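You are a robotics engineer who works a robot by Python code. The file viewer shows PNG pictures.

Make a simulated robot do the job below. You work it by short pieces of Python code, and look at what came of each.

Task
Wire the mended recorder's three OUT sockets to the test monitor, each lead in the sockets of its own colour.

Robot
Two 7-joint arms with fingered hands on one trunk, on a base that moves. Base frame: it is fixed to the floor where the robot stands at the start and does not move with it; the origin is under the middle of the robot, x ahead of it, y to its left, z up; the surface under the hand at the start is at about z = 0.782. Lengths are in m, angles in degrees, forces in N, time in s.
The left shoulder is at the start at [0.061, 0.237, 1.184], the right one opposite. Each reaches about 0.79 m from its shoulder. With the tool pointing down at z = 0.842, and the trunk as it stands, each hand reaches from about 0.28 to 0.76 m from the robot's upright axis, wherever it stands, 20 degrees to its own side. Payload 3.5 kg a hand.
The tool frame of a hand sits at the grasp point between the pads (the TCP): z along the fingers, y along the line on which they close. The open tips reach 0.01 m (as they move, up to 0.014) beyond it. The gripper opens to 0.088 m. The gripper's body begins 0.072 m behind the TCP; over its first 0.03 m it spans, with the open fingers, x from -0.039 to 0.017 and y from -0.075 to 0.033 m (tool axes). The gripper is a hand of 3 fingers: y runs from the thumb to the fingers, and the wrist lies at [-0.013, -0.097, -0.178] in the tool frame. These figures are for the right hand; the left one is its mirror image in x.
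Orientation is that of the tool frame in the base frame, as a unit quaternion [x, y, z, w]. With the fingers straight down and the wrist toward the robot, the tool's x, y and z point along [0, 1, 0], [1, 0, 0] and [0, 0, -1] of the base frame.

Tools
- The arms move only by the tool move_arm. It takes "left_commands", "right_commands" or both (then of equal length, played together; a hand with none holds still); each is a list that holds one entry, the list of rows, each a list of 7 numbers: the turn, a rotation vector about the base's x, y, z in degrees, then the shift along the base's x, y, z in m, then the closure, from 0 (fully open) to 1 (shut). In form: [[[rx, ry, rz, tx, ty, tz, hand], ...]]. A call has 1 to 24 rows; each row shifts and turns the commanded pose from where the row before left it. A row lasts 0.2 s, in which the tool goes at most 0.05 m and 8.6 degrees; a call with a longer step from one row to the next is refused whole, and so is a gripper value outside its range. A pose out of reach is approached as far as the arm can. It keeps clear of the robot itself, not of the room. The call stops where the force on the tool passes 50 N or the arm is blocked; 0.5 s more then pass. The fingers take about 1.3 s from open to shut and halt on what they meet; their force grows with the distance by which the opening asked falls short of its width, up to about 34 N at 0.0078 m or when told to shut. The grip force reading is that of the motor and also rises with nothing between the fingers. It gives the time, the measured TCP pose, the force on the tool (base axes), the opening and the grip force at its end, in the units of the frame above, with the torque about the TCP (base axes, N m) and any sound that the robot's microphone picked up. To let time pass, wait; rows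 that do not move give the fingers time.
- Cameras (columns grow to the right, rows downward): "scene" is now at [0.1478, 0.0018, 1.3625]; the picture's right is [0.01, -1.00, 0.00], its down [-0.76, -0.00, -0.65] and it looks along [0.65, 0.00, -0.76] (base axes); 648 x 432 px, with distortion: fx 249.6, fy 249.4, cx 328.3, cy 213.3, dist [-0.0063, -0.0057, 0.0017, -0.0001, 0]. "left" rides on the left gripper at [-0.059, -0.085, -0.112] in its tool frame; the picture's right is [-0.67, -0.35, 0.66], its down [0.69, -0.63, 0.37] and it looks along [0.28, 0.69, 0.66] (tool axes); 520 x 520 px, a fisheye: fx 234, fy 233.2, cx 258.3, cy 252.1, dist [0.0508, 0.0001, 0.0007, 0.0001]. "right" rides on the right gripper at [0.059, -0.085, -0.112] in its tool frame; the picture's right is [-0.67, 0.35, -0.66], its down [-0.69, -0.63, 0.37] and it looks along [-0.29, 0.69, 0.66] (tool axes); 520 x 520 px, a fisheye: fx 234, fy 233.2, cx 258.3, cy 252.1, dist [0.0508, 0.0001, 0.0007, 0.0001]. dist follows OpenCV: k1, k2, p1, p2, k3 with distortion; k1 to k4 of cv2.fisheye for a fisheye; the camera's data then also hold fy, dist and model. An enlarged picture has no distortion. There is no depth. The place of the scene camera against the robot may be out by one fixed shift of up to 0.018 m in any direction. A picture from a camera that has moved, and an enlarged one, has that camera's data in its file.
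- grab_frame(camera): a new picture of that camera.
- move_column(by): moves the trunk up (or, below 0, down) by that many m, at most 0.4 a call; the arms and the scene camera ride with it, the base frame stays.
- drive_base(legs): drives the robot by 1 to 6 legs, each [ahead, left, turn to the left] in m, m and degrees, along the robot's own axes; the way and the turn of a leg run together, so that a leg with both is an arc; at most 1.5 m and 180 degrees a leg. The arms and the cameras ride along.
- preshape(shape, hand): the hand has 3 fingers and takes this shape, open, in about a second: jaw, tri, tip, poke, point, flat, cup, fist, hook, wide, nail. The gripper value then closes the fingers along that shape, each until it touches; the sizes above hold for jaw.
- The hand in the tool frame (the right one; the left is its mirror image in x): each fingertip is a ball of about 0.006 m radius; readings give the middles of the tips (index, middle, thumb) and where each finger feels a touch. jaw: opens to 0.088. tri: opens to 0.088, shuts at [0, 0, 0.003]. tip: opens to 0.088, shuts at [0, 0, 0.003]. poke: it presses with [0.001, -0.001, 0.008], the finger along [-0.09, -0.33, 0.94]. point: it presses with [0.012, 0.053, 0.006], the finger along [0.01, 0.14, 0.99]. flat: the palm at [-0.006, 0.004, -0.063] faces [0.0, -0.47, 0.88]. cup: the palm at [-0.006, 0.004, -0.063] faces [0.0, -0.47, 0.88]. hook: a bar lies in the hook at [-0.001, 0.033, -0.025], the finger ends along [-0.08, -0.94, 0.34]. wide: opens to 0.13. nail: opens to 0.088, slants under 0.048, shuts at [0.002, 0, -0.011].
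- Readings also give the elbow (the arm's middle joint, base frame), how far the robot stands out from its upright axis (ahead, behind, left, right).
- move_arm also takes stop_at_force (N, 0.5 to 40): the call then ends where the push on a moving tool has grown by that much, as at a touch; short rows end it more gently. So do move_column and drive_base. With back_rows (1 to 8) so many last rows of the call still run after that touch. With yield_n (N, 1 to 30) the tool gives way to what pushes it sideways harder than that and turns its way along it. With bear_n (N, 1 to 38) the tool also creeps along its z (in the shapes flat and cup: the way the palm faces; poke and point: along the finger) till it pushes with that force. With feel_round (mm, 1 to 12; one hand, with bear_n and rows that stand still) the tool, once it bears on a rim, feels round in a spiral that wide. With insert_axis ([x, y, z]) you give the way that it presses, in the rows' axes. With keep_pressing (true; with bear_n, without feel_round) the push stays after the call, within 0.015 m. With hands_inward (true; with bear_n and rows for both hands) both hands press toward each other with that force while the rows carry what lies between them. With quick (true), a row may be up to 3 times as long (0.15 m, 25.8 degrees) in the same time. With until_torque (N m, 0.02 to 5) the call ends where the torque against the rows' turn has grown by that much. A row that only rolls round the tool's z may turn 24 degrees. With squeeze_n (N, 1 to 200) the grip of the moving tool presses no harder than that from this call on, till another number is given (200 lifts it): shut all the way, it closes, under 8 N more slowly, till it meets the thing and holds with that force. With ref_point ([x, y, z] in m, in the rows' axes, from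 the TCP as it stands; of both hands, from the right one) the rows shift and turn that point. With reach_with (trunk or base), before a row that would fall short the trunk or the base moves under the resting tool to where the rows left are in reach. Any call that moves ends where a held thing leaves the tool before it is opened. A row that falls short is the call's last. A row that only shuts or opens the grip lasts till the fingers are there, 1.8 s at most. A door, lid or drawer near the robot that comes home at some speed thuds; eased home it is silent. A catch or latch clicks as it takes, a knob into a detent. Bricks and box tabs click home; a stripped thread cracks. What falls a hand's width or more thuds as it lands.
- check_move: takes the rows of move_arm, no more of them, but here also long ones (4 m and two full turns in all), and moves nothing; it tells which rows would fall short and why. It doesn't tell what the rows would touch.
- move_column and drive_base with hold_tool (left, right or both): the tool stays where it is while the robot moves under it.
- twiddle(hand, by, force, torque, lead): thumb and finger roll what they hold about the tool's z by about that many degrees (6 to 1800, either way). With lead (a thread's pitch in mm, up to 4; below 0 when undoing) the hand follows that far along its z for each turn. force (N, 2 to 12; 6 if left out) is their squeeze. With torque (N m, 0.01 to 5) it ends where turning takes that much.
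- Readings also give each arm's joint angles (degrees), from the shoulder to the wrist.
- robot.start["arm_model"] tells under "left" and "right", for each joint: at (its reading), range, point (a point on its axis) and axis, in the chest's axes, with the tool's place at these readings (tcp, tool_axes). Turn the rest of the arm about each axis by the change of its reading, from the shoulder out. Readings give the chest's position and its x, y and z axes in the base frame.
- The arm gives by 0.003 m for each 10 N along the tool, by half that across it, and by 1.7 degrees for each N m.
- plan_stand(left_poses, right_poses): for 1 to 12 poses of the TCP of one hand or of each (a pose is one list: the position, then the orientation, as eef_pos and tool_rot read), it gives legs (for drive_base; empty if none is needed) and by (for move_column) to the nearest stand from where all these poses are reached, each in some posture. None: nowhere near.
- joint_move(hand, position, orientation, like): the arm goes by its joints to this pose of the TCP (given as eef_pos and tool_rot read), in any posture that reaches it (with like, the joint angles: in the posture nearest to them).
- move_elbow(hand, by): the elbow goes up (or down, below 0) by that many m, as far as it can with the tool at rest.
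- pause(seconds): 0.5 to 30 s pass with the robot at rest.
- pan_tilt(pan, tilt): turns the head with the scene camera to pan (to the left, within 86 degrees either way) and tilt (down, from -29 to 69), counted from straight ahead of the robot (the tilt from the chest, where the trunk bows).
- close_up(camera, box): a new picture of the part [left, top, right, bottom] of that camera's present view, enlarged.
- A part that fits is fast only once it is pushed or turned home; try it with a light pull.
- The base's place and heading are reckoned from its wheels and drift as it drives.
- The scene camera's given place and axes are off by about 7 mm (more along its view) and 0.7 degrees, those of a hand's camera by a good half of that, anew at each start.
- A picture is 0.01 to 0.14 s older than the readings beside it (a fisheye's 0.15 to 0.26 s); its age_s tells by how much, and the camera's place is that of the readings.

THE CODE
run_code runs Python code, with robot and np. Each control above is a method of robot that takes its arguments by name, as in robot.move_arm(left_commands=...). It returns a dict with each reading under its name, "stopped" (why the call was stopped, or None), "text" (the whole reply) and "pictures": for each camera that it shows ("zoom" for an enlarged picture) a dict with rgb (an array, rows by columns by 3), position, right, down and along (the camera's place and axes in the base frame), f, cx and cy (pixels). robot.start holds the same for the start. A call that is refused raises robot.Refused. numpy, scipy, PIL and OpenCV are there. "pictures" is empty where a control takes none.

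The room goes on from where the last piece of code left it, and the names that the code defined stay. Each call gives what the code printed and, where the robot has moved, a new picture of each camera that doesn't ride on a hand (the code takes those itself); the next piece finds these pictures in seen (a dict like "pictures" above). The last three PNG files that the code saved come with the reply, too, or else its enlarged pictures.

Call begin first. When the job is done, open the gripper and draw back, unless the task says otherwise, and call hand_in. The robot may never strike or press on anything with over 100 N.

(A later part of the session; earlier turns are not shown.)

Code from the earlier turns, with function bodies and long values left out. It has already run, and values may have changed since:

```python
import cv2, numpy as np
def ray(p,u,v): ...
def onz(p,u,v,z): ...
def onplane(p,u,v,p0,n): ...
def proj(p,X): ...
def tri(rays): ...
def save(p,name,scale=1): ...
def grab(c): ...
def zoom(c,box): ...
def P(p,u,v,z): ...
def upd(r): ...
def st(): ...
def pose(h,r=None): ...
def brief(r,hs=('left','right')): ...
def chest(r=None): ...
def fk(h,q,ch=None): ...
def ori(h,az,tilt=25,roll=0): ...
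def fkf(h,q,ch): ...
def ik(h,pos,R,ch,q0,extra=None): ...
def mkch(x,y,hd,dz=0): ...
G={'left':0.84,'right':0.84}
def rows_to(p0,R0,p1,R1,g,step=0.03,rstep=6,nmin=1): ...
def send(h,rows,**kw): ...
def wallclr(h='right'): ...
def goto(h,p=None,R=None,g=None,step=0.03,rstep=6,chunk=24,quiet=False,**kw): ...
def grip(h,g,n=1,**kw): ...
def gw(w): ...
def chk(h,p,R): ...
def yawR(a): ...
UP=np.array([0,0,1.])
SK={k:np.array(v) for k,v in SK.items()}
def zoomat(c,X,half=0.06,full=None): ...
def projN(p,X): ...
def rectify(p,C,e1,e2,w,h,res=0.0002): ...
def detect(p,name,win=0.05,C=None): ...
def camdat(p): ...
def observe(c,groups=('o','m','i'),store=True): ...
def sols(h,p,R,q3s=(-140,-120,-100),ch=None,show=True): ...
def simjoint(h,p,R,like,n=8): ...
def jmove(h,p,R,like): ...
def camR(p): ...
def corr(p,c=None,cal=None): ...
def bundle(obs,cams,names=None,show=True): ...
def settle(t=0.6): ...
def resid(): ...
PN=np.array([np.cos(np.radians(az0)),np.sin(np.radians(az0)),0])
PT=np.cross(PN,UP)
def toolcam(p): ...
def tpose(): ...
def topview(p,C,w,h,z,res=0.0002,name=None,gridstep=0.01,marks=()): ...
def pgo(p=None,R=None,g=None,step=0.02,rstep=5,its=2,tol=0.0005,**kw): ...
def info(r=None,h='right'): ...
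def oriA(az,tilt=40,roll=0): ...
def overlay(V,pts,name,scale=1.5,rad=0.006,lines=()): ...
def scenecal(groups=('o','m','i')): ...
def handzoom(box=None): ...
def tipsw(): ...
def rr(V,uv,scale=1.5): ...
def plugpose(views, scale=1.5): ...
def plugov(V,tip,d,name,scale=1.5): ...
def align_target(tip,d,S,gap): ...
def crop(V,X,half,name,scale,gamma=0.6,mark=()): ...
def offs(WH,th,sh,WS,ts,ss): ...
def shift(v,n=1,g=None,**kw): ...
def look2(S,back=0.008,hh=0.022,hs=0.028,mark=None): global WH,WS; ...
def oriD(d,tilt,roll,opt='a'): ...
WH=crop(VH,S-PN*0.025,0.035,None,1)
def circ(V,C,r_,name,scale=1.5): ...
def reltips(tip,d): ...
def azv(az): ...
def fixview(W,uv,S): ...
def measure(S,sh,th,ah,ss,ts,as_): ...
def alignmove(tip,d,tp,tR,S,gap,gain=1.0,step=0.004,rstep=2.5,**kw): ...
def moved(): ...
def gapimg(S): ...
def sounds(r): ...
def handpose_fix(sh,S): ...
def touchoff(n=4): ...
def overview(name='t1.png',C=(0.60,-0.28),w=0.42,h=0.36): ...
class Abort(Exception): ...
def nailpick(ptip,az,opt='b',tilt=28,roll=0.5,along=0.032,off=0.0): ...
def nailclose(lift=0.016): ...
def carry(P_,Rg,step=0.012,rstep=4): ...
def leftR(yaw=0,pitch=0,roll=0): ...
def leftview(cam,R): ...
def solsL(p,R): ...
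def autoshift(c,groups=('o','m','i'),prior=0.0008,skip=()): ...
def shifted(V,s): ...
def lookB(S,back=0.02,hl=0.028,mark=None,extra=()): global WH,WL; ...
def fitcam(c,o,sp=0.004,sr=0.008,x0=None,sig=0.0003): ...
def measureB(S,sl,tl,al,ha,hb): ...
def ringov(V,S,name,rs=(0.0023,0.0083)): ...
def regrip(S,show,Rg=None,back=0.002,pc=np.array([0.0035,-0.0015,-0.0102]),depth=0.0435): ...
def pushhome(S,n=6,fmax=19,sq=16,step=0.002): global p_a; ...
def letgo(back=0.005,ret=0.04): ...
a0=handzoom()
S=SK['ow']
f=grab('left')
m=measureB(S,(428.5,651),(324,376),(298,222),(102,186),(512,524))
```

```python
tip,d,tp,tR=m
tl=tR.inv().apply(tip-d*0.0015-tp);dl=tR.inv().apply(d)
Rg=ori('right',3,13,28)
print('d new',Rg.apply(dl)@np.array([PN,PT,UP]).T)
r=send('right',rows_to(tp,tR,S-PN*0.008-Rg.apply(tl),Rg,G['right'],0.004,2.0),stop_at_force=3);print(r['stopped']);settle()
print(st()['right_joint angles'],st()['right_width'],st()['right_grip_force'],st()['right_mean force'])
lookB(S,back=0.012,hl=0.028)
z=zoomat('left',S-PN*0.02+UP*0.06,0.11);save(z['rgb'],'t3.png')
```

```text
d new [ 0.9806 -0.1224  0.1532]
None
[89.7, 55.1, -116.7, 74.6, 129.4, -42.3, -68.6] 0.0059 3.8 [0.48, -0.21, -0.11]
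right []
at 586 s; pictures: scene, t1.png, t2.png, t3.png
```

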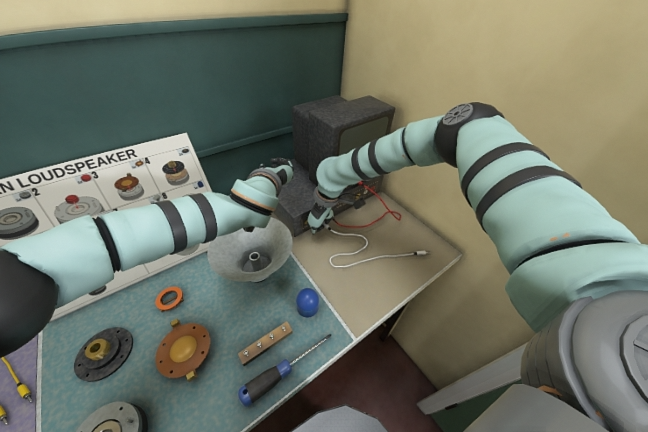

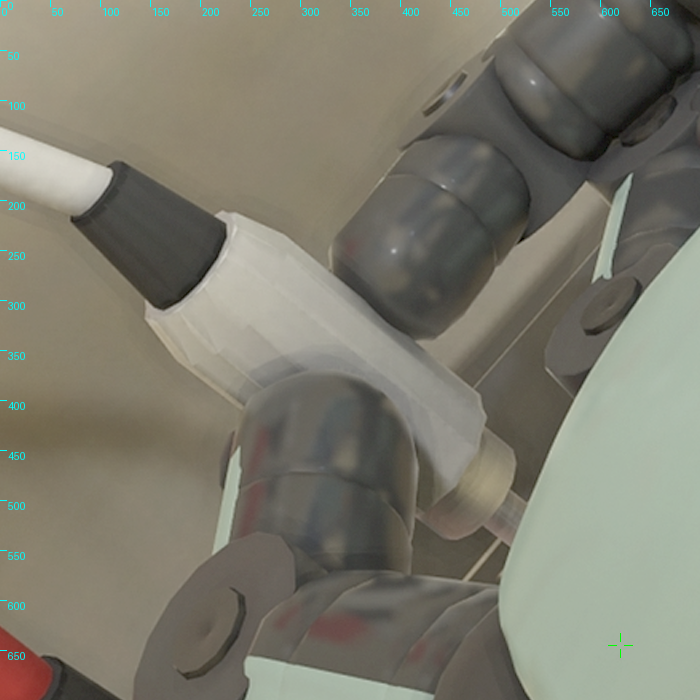

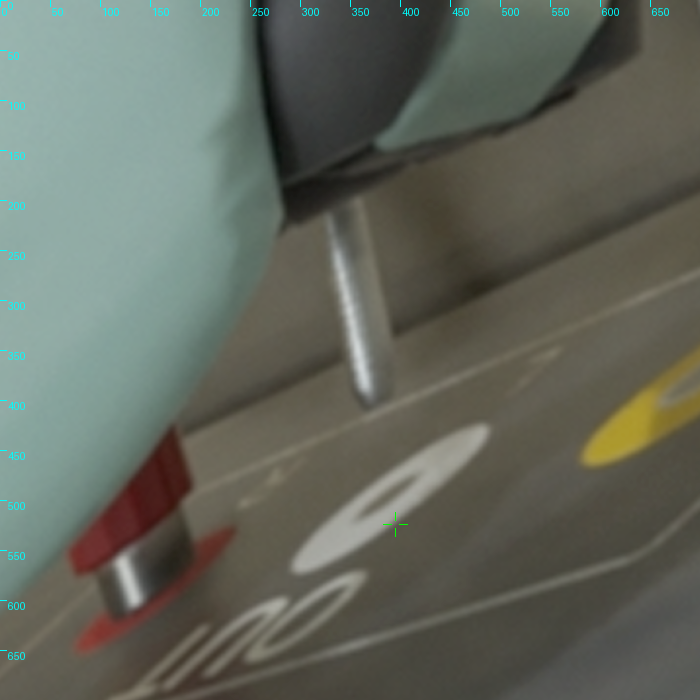

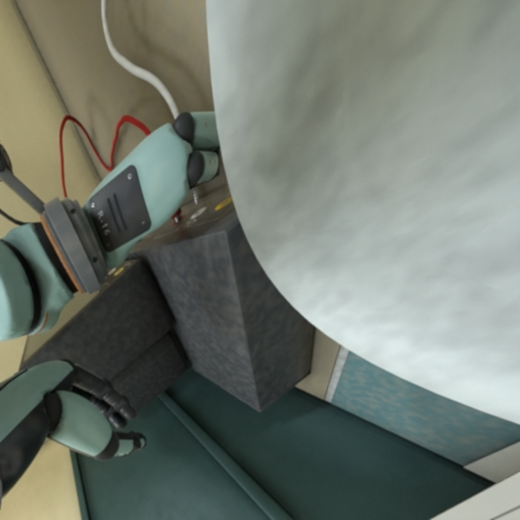

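```python
m=measureB(S,(391,498.5),(374,409),(344,205),(97,190),(513,524))
plugov(WH,m[0],m[1],'t1.png',1)
L=fixview(WL,(391,498.5),S)
for nm,v in (('PN',PN),('PT',PT),('UP',UP)):
    print(nm,(projN(corr(L),S+v*0.001)[0]-projN(corr(L),S)[0]).round(1),(projN(corr(WH),S+v*0.001)[0]-projN(corr(WH),S)[0]).round(1))
f=grab('right');save(f['rgb'],'t3.png')
Z=crop(zoomat('right',SK['orr']-PN*0.02,0.035),SK['orr']-PN*0.02,0.03,None,1);plugov(Z,SK['orr']+PN*0.013,PN,'t2.png',1)
```

```text
tip-socket mm: axial -6.2 right -1.3 up 0.5 az 12.9 el 13.9 plane angle 59
in tool: tip [-0.0275 -0.0009 -0.0066] d [-0.9971  0.0327 -0.0684] mid [ 0.0044 -0.0019 -0.0044]
PN [ 3.7 14.1] [5.9 7. ]
PT [-8.   3.1] [-7.6  9.6]
UP [-9.5  8.7] [7.7 4.9]
at 586 s; pictures: t1.png, t3.png, t2.png
```

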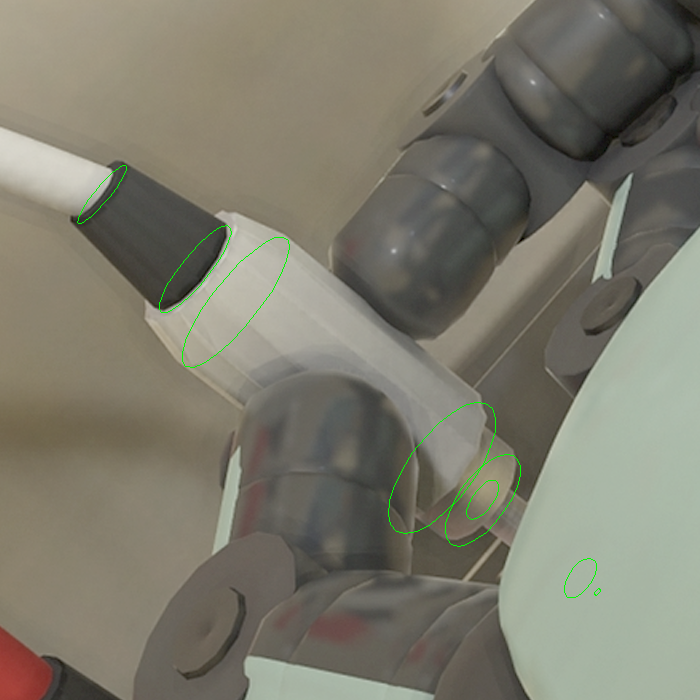

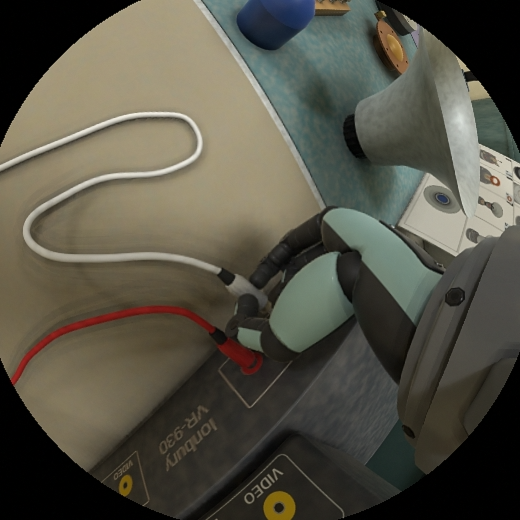

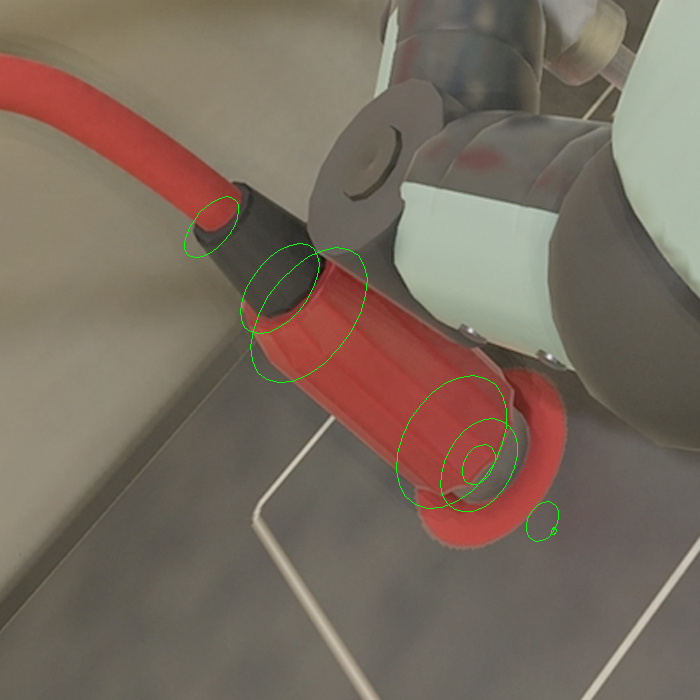

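```python
e=np.array(fixview(Z,(492,458),SK['orr'])['position'])-np.array(Z['position']);print(e*1000)
WH=shifted(WH,e)
m=measureB(S,(391,498.5),(374,409),(344,205),(97,190),(513,524))
tip=m[0]
r=shift(S-PN*0.003-tip,2);settle()
p_a=tpose()[0]
r=shift(PN*0.0055,6,stop_at_force=2.5);print(r['stopped']);settle();moved()
lookB(S,back=0.012,hl=0.028)
```

```text
[-0.3609 -1.2333 -0.4024]
tip-socket mm: axial -5.9 right -0.3 up -0.3 az 12.9 el 13.9 plane angle 59
in tool: tip [-0.0281 -0.0005 -0.0062] d [-0.9971  0.0327 -0.0684] mid [ 0.0038 -0.0016 -0.004 ]
None
moved ax,right,up [ 5.3 -1.  -0.9] F ax,right,up [-0.7 -0.2 -0.3] w 0.0051 g 3.5
right ['iy']
  shift mm [ 0.4  0.4 -0. ] res [0.1]
at 589 s; pictures: scene, t1.png, t2.png
```

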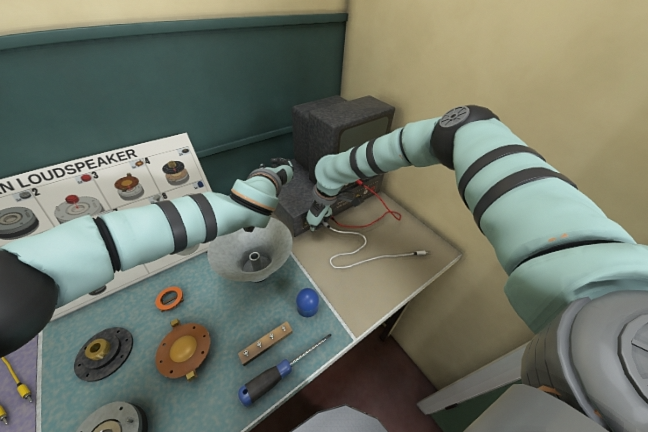

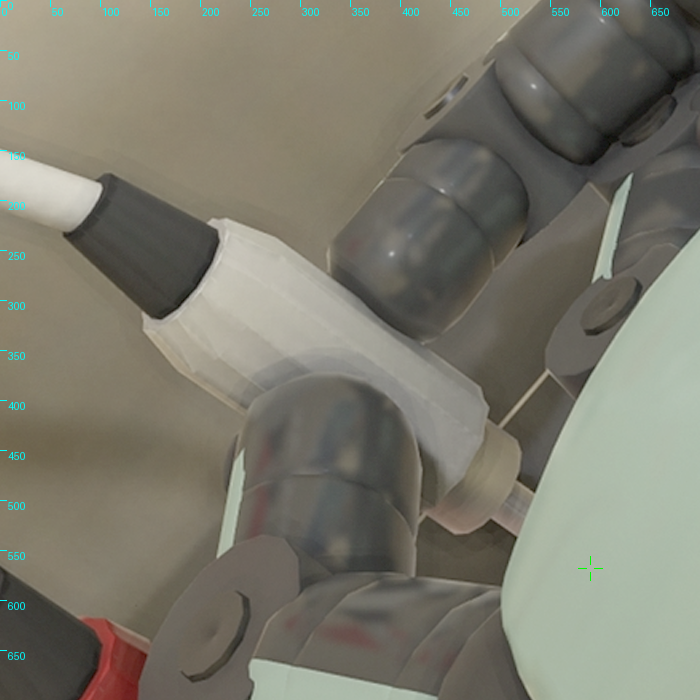

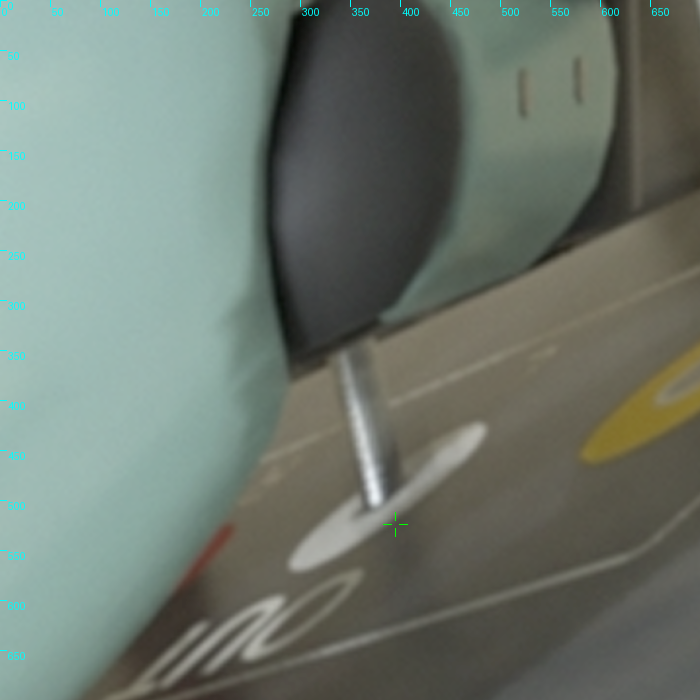

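```python
def arc(dv,Rg,pc=np.array([0.003,-0.0018,-0.0065]),**kw):
    tp,tR=tpose();P_=tp+tR.apply(pc)+dv
    r=send('right',rows_to(tp,tR,P_-Rg.apply(pc),Rg,G['right'],0.0015,1.2),**kw);print(r['stopped']);settle()
    print('F',(np.array(st()['right_mean force'])@np.array([PN,PT,UP]).T).round(1),st()['right_width'],st()['right_grip_force'],st()['right_joint angles'])
arc(UP*0.005-PT*0.002+PN*0.0005,ori('right',4,14,28),stop_at_force=4)
lookB(S,back=0.012,hl=0.028)
```

```text
None
F [ 0.1  0.3 -0.6] 0.0049 3.5 [89.4, 55.2, -115.2, 73.7, 129.7, -43.4, -70.4]
right ['iy']
  shift mm [ 0.5  0.5 -0. ] res [0.1]
at 591 s; pictures: scene, t1.png, t2.png
```

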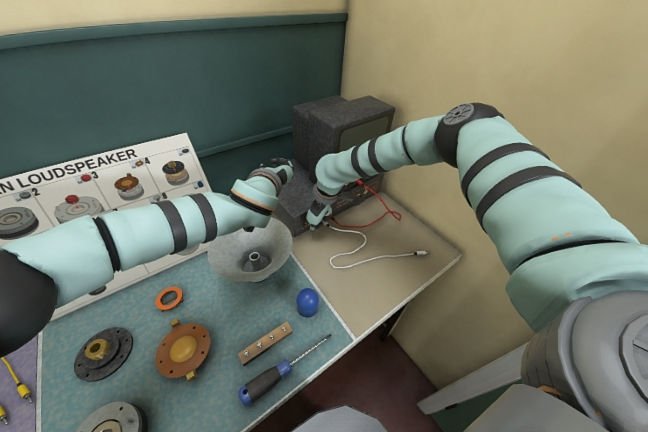

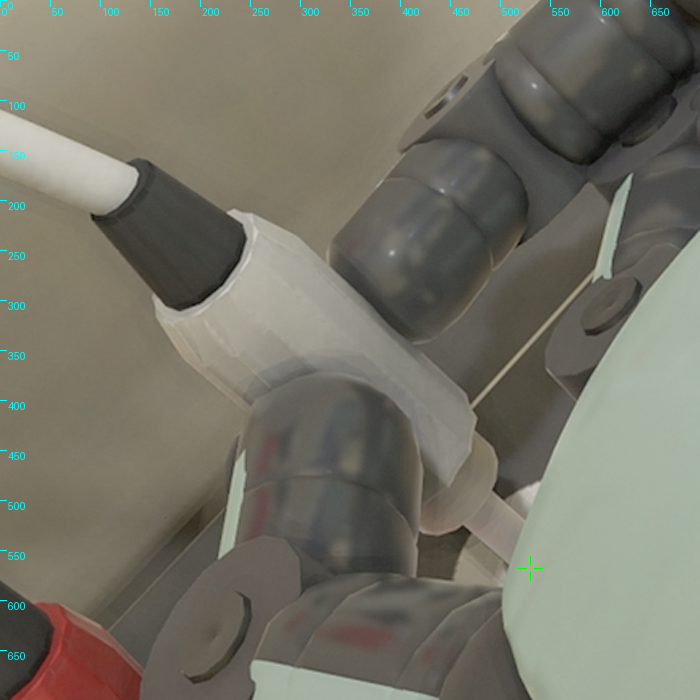

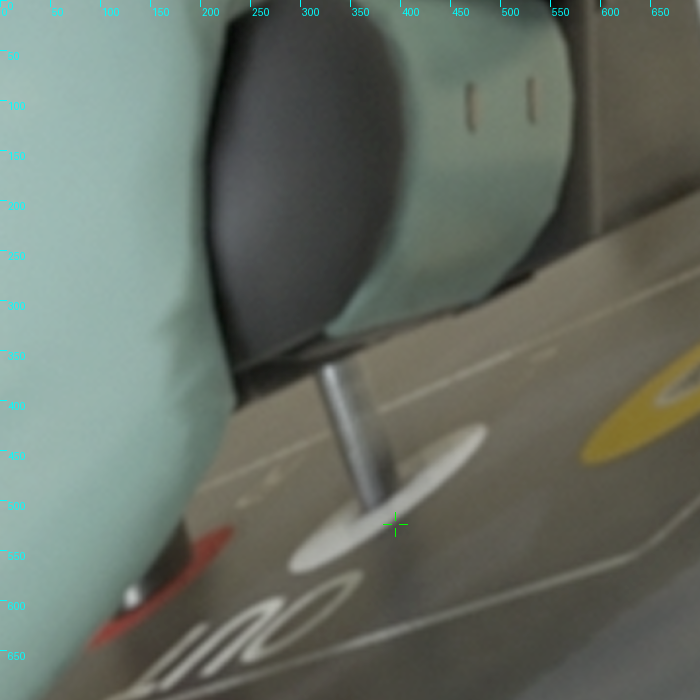

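```python
m=measureB(S,(388,499),(381,497),(342,362),(116,188),(500,530))
Z=crop(zoomat('right',SK['orr']-PN*0.02,0.035),SK['orr']-PN*0.02,0.03,None,1);plugov(Z,SK['orr']+PN*0.013,PN,'t2.png',1)
plugov(WH,S+PN*0.0025,PN,'t1.png',1)
```

```text
tip-socket mm: axial -0.6 right -0.5 up 0.9 az 12.9 el 3.5 plane angle 60
in tool: tip [-0.0241  0.0002 -0.0025] d [-0.9882  0.1043  0.1121] mid [ 0.0075 -0.0031 -0.006 ]
at 591 s; pictures: t2.png, t1.png
```

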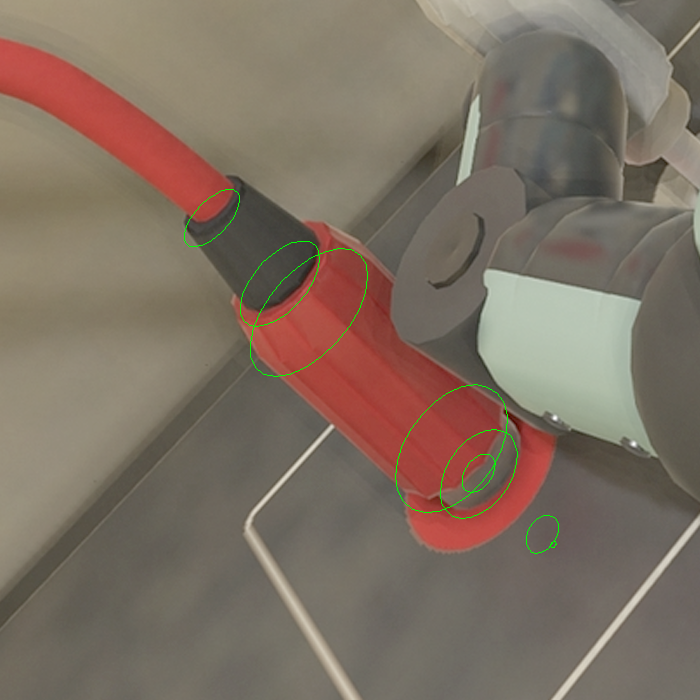

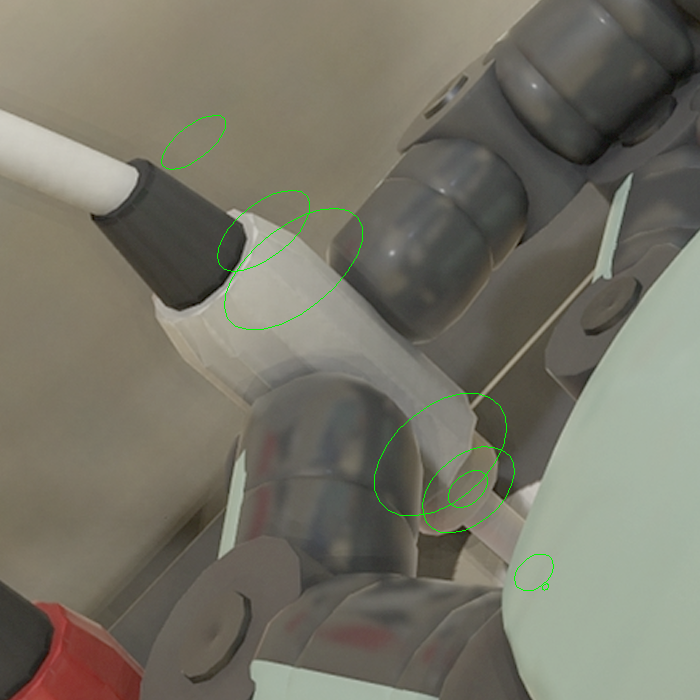

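```python
arc(UP*0.0016-PT*0.0032+PN*0.0008,ori('right',1.5,18,28),stop_at_force=4)
p_a=tpose()[0]
r=shift(PN*0.004,4,stop_at_force=5);print(r['stopped']);settle();moved()
lookB(S,back=0.012,hl=0.028)
plugov(WH,S+PN*0.0065,PN,'t1.png',1)
```

```text
None
F [-0.5  0.5 -0.5] 0.0049 4.2 [91.4, 56.0, -118.7, 77.9, 124.5, -35.4, -68.2]
None
moved ax,right,up [ 1.9  0.9 -1.2] F ax,right,up [-3.7  0.3 -0.1] w 0.0051 g 8.4
right ['iy']
  shift mm [ 1.1  1.3 -0.3] res [0.2]
at 595 s; pictures: scene, t2.png, t1.png
```

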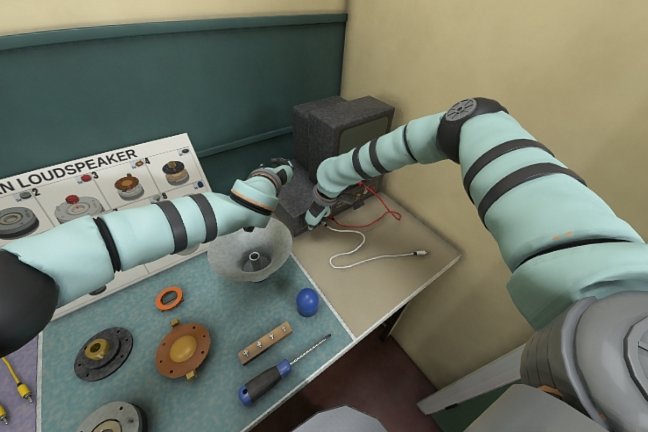

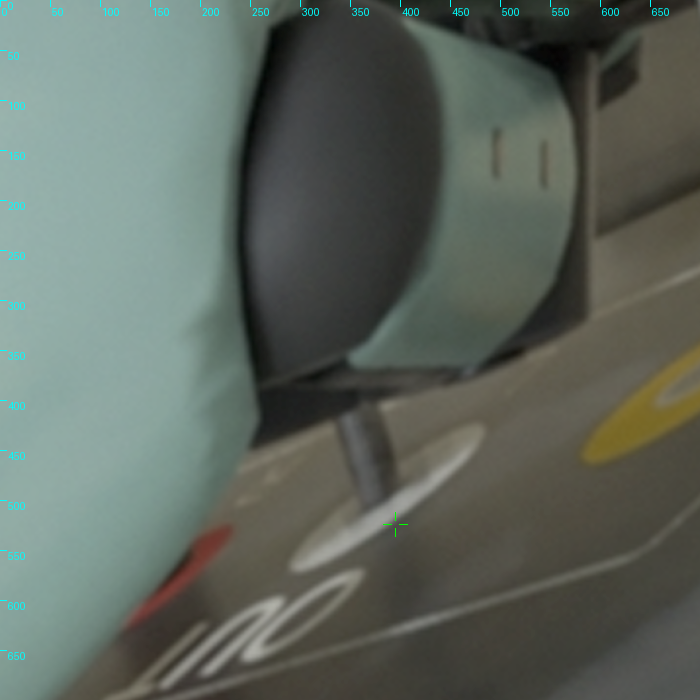

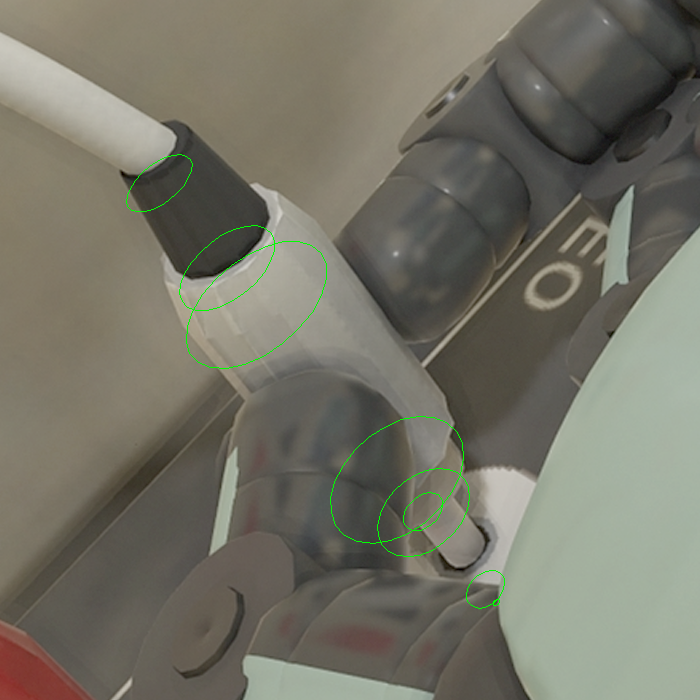

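```python
r=shift(PN*0.006,6,stop_at_force=6,squeeze_n=11);print(r['stopped'],sounds(r));settle();moved()
touchoff(2)
lookB(S,back=0.012,hl=0.028)
plugov(WH,S+PN*0.008,PN,'t1.png',1)
z=zoomat('left',S-PN*0.02+UP*0.06,0.09);save(z['rgb'],'t3.png')
```

```text
None []
moved ax,right,up [ 8.8  0.2 -0.1] F ax,right,up [-5.4 -0.2 -1.6] w 0.0044 g 11.4
touch-centre (tool) mm [[-1.7, -2.0, 4.3], [-0.7, 3.6, 4.6]] axial [2.7 2.2] perp up [-3.6 -4.2] [[0.0044, 0.0064, -0.0099], [-0.0079, -0.0023, -0.0496], [0.0025, -0.0115, -0.0115]] F [-5.4  0.5 -1.6]
right ['iy']
  shift mm [ 0.1  0.5 -0.6] res [0.1]
at 598 s; pictures: scene, t2.png, t1.png, t3.png
```

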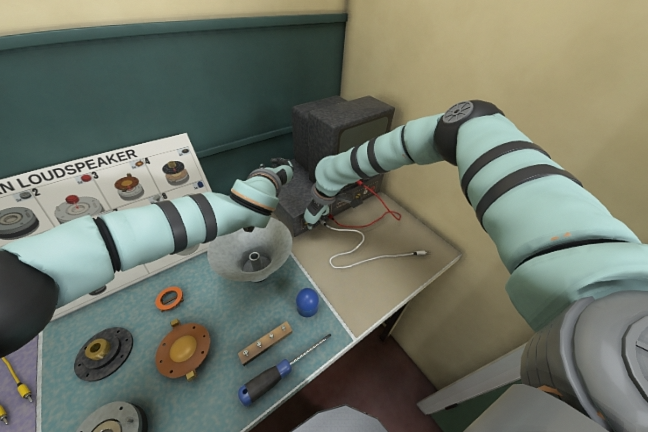

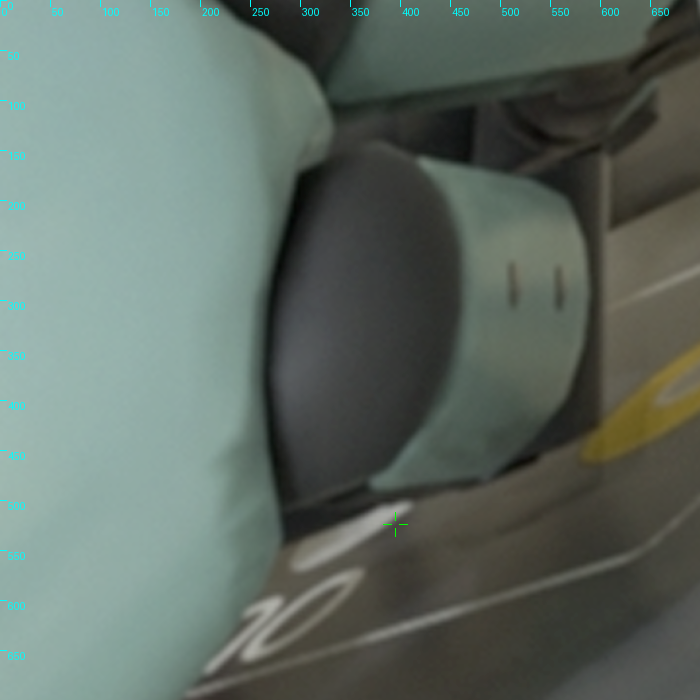

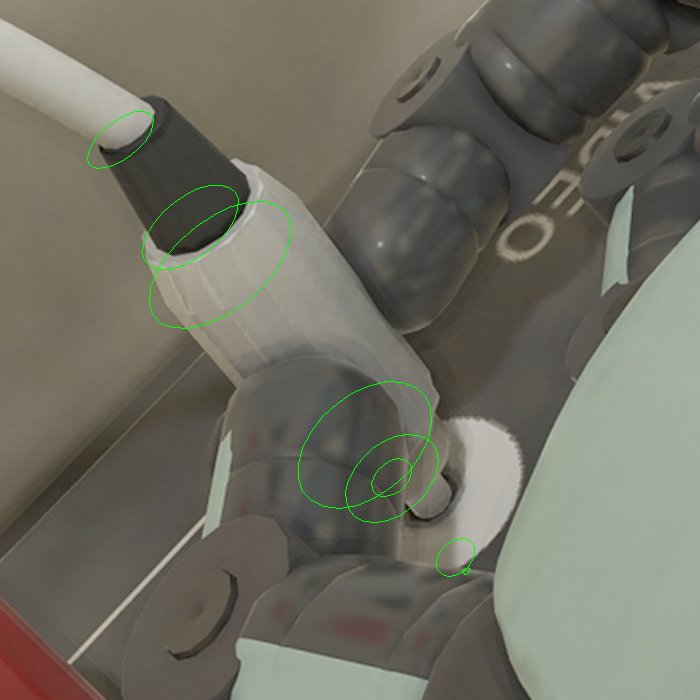

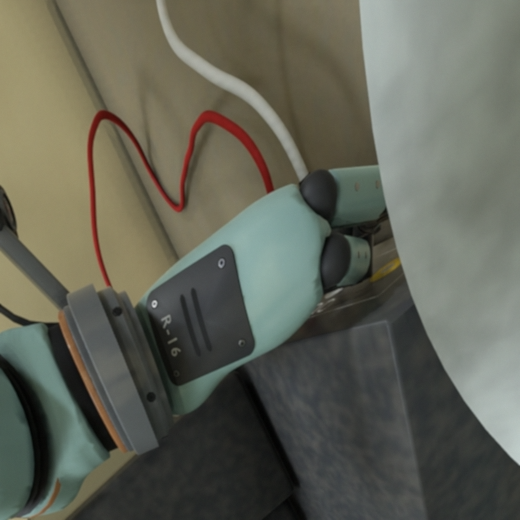

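```python
regrip(S,0.005,Rg=ori('right',5.5,26,33),back=0.0025,pc=np.array([0.003,-0.002,-0.0108]))
lookB(S,back=0.02,hl=0.035)
plugov(WH,S+PN*0.008,PN,'t1.png',1)
f=grab('right');save(f['rgb'],'t3.png')
```

```text
F [-2.1  0.5 -1.5]
right ['iy']
  shift mm [ 0.5  0.5 -0.1] res [0.1]
None
[[-34.9, -15.8, -10.4], [-39.9, -14.1, 27.8], [-35.9, 12.9, 9.3]] None
right ['iy', 'iw']
  shift mm [ 0.9  1.5 -1.3] res [0.2 0.4]
at 603 s; pictures: scene, t2.png, t1.png, t3.png
```

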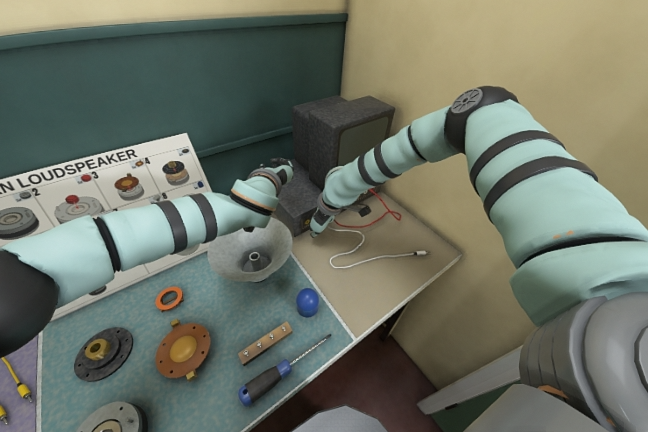

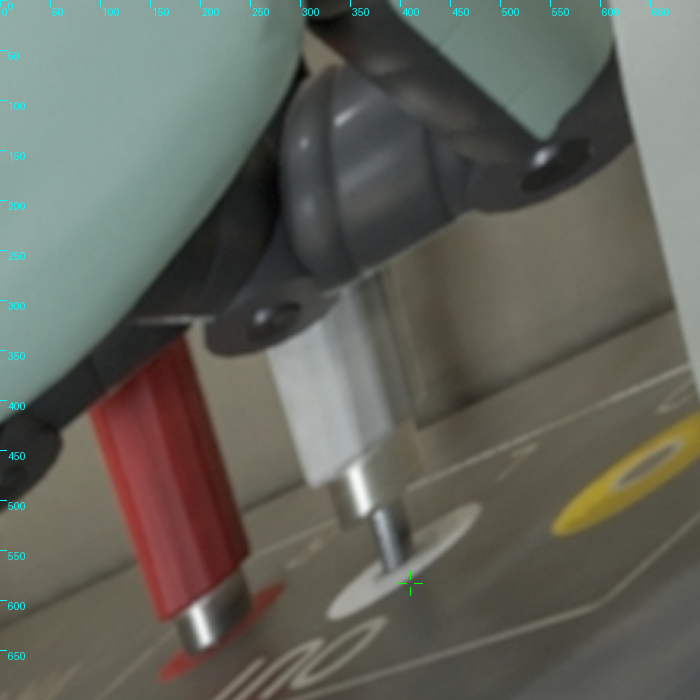

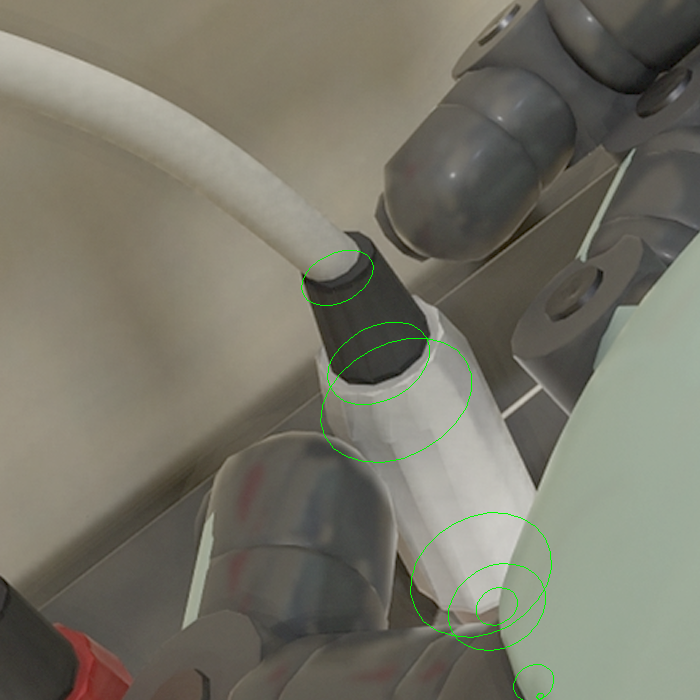

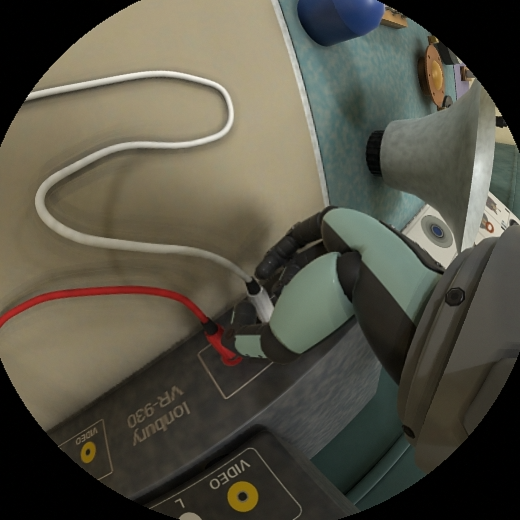

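```python
shift(PN*0.0005,1);settle()
grip('right',1.0,squeeze_n=5);settle();o=touchoff(2)
print(st()['right_width'])
lookB(S,back=0.02,hl=0.035)
```

```text
touch-centre (tool) mm [[-1.0, -3.1, -0.1], [-0.6, 4.2, 1.1]] axial [0.8 1. ] perp up [ 0.6 -0.7] [[0.0029, 0.0061, -0.0094], [-0.0068, -0.0022, -0.0487], [0.0015, -0.0122, -0.0119]] F [ 0.1  0.  -0.1]
0.0045
right ['iy', 'iw']
  shift mm [ 0.4  0.9 -1. ] res [0.1 0.3]
at 607 s; pictures: scene, t1.png, t2.png
```

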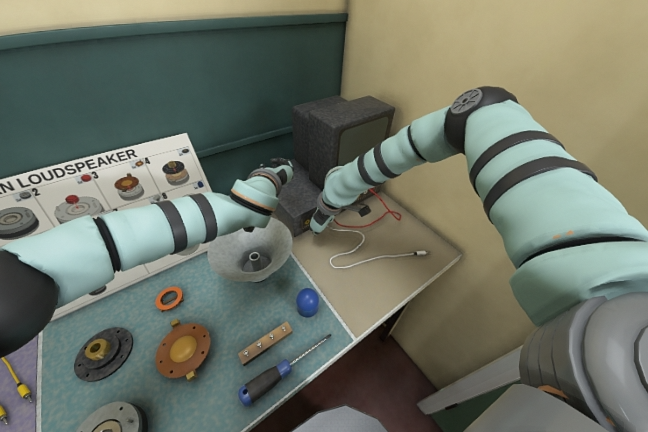

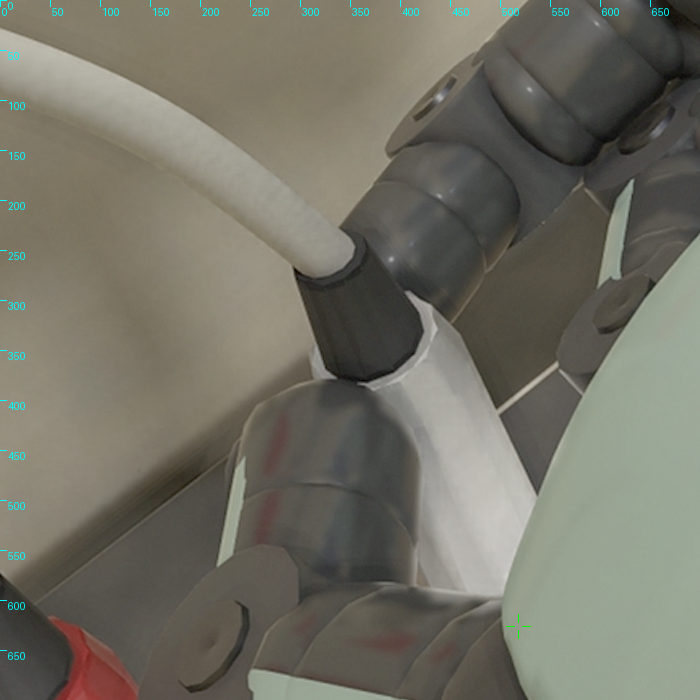

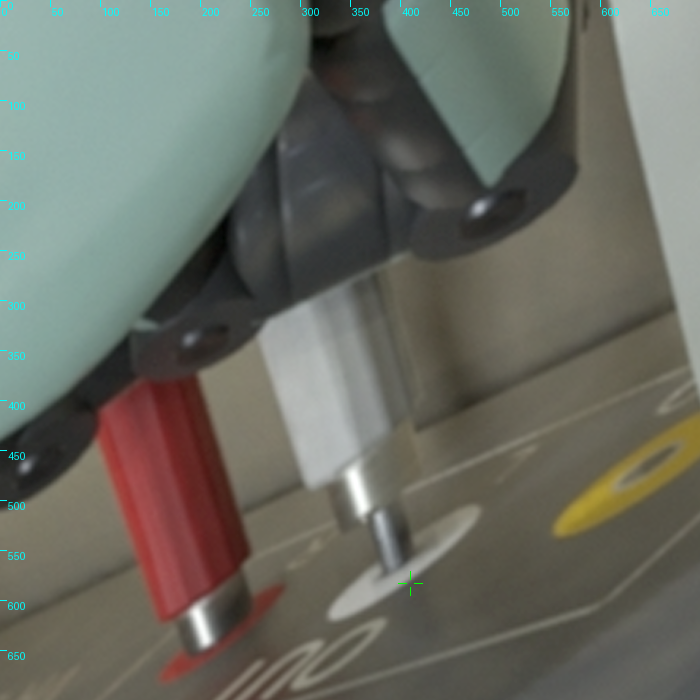

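```python
pushhome(S,n=7)
lookB(S,back=0.02,hl=0.035);a=WL['rgb']
if any('snap' in x for x in [st().get('text','')]) or True:
    pushhome(S,n=3,fmax=12.5,step=0.0015)
lookB(S,back=0.02,hl=0.035)
save(a,'t3.png')
```

```text
None [] moved ax,right,up [-0.6 -1.1 -1. ] F ax,right,up [-5.6  0.2 -0.3] w 0.0036 g 16.6
None [] moved ax,right,up [-0.5 -1.1 -0.8] F ax,right,up [-7.5 -0.2 -0. ] w 0.0031 g 16.3
None [] moved ax,right,up [ 1.5  0.3 -0.7] F ax,right,up [-10.8   0.    0.2] w 0.0035 g 16.6
None [] moved ax,right,up [ 3.  -1.  -0.5] F ax,right,up [-13.5   0.2  -0. ] w 0.0037 g 16.0
None ['heard: snap'] moved ax,right,up [ 8.  -0.8 -1.7] F ax,right,up [-10.6   0.6  -0. ] w 0.0038 g 15.7
right ['iy', 'iw']
  shift mm [ 0.2  0.5 -0.7] res [0.2 0.3]
None [] moved ax,right,up [ 0.5  0.4 -0.1] F ax,right,up [-11.7   0.7   0.4] w 0.0036 g 16.2
None [] moved ax,right,up [0.8 0.8 0.4] F ax,right,up [-12.7   1.1   0.2] w 0.0037 g 16.5
right ['iy', 'iw']
  shift mm [ 0.4  0.8 -1. ] res [0.1 0.3]
at 613 s; pictures: scene, t1.png, t2.png, t3.png
```

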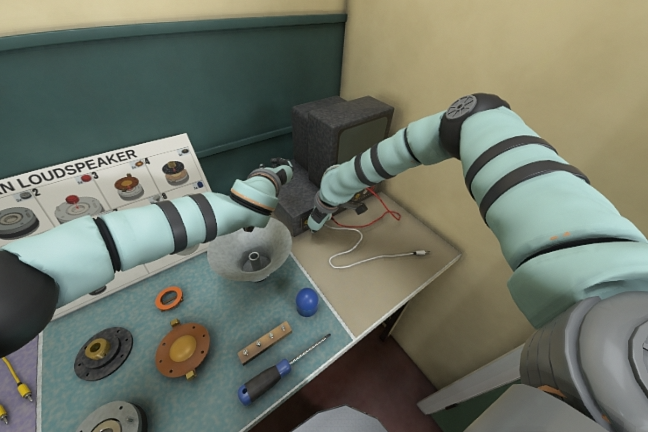

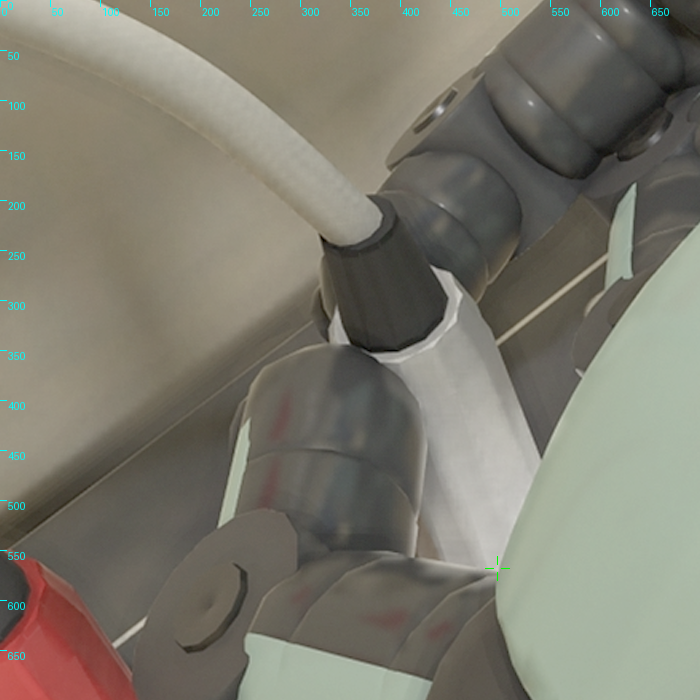

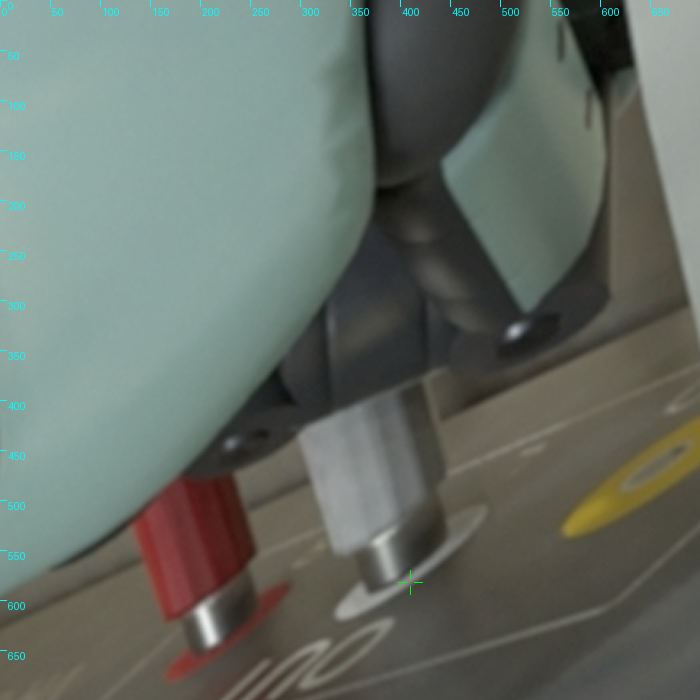

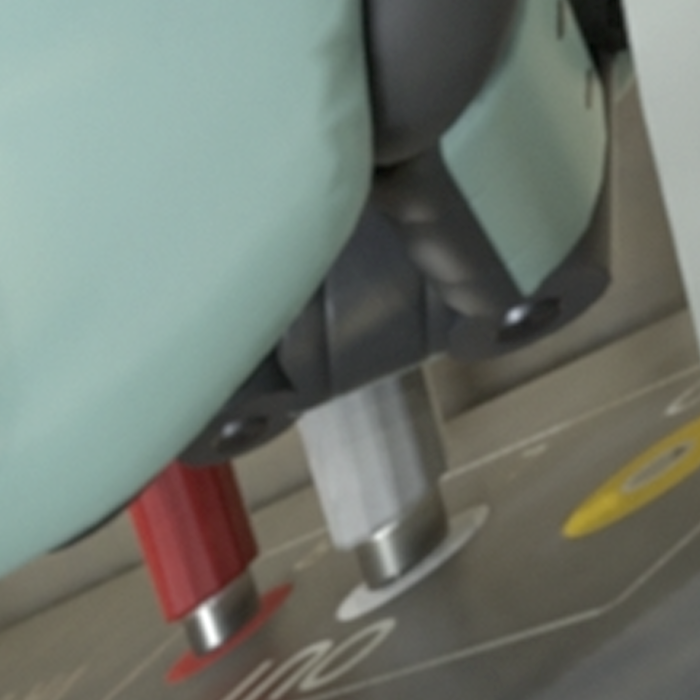

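```python
letgo(back=0.007,ret=0.04)
r=goto('right',[0.64,-0.21,0.885],ori('right',-5,28,22),g=gw(0.024),step=0.015,rstep=4)
settle()
overview('t2.png',C=(0.58,-0.25),w=0.46,h=0.40)
z=zoomat('left',S-PN*0.02,0.05);save(z['rgb'],'t1.png')
```

```text
F [-1.7  0.2  0.1]
None
right at [ 0.6424 -0.2105  0.886 ] err [ 0.0024 -0.0005  0.001 ] 0.34 F [-0.3, 0.2, -0.4] w 0.0237 g 0.0 elb [0.3714, -0.3331, 1.2618] q [97.5, 81.4, -122.0, 107.6, 96.9, -24.1, -52.9]
at 622 s; pictures: scene, t2.png, t1.png
```

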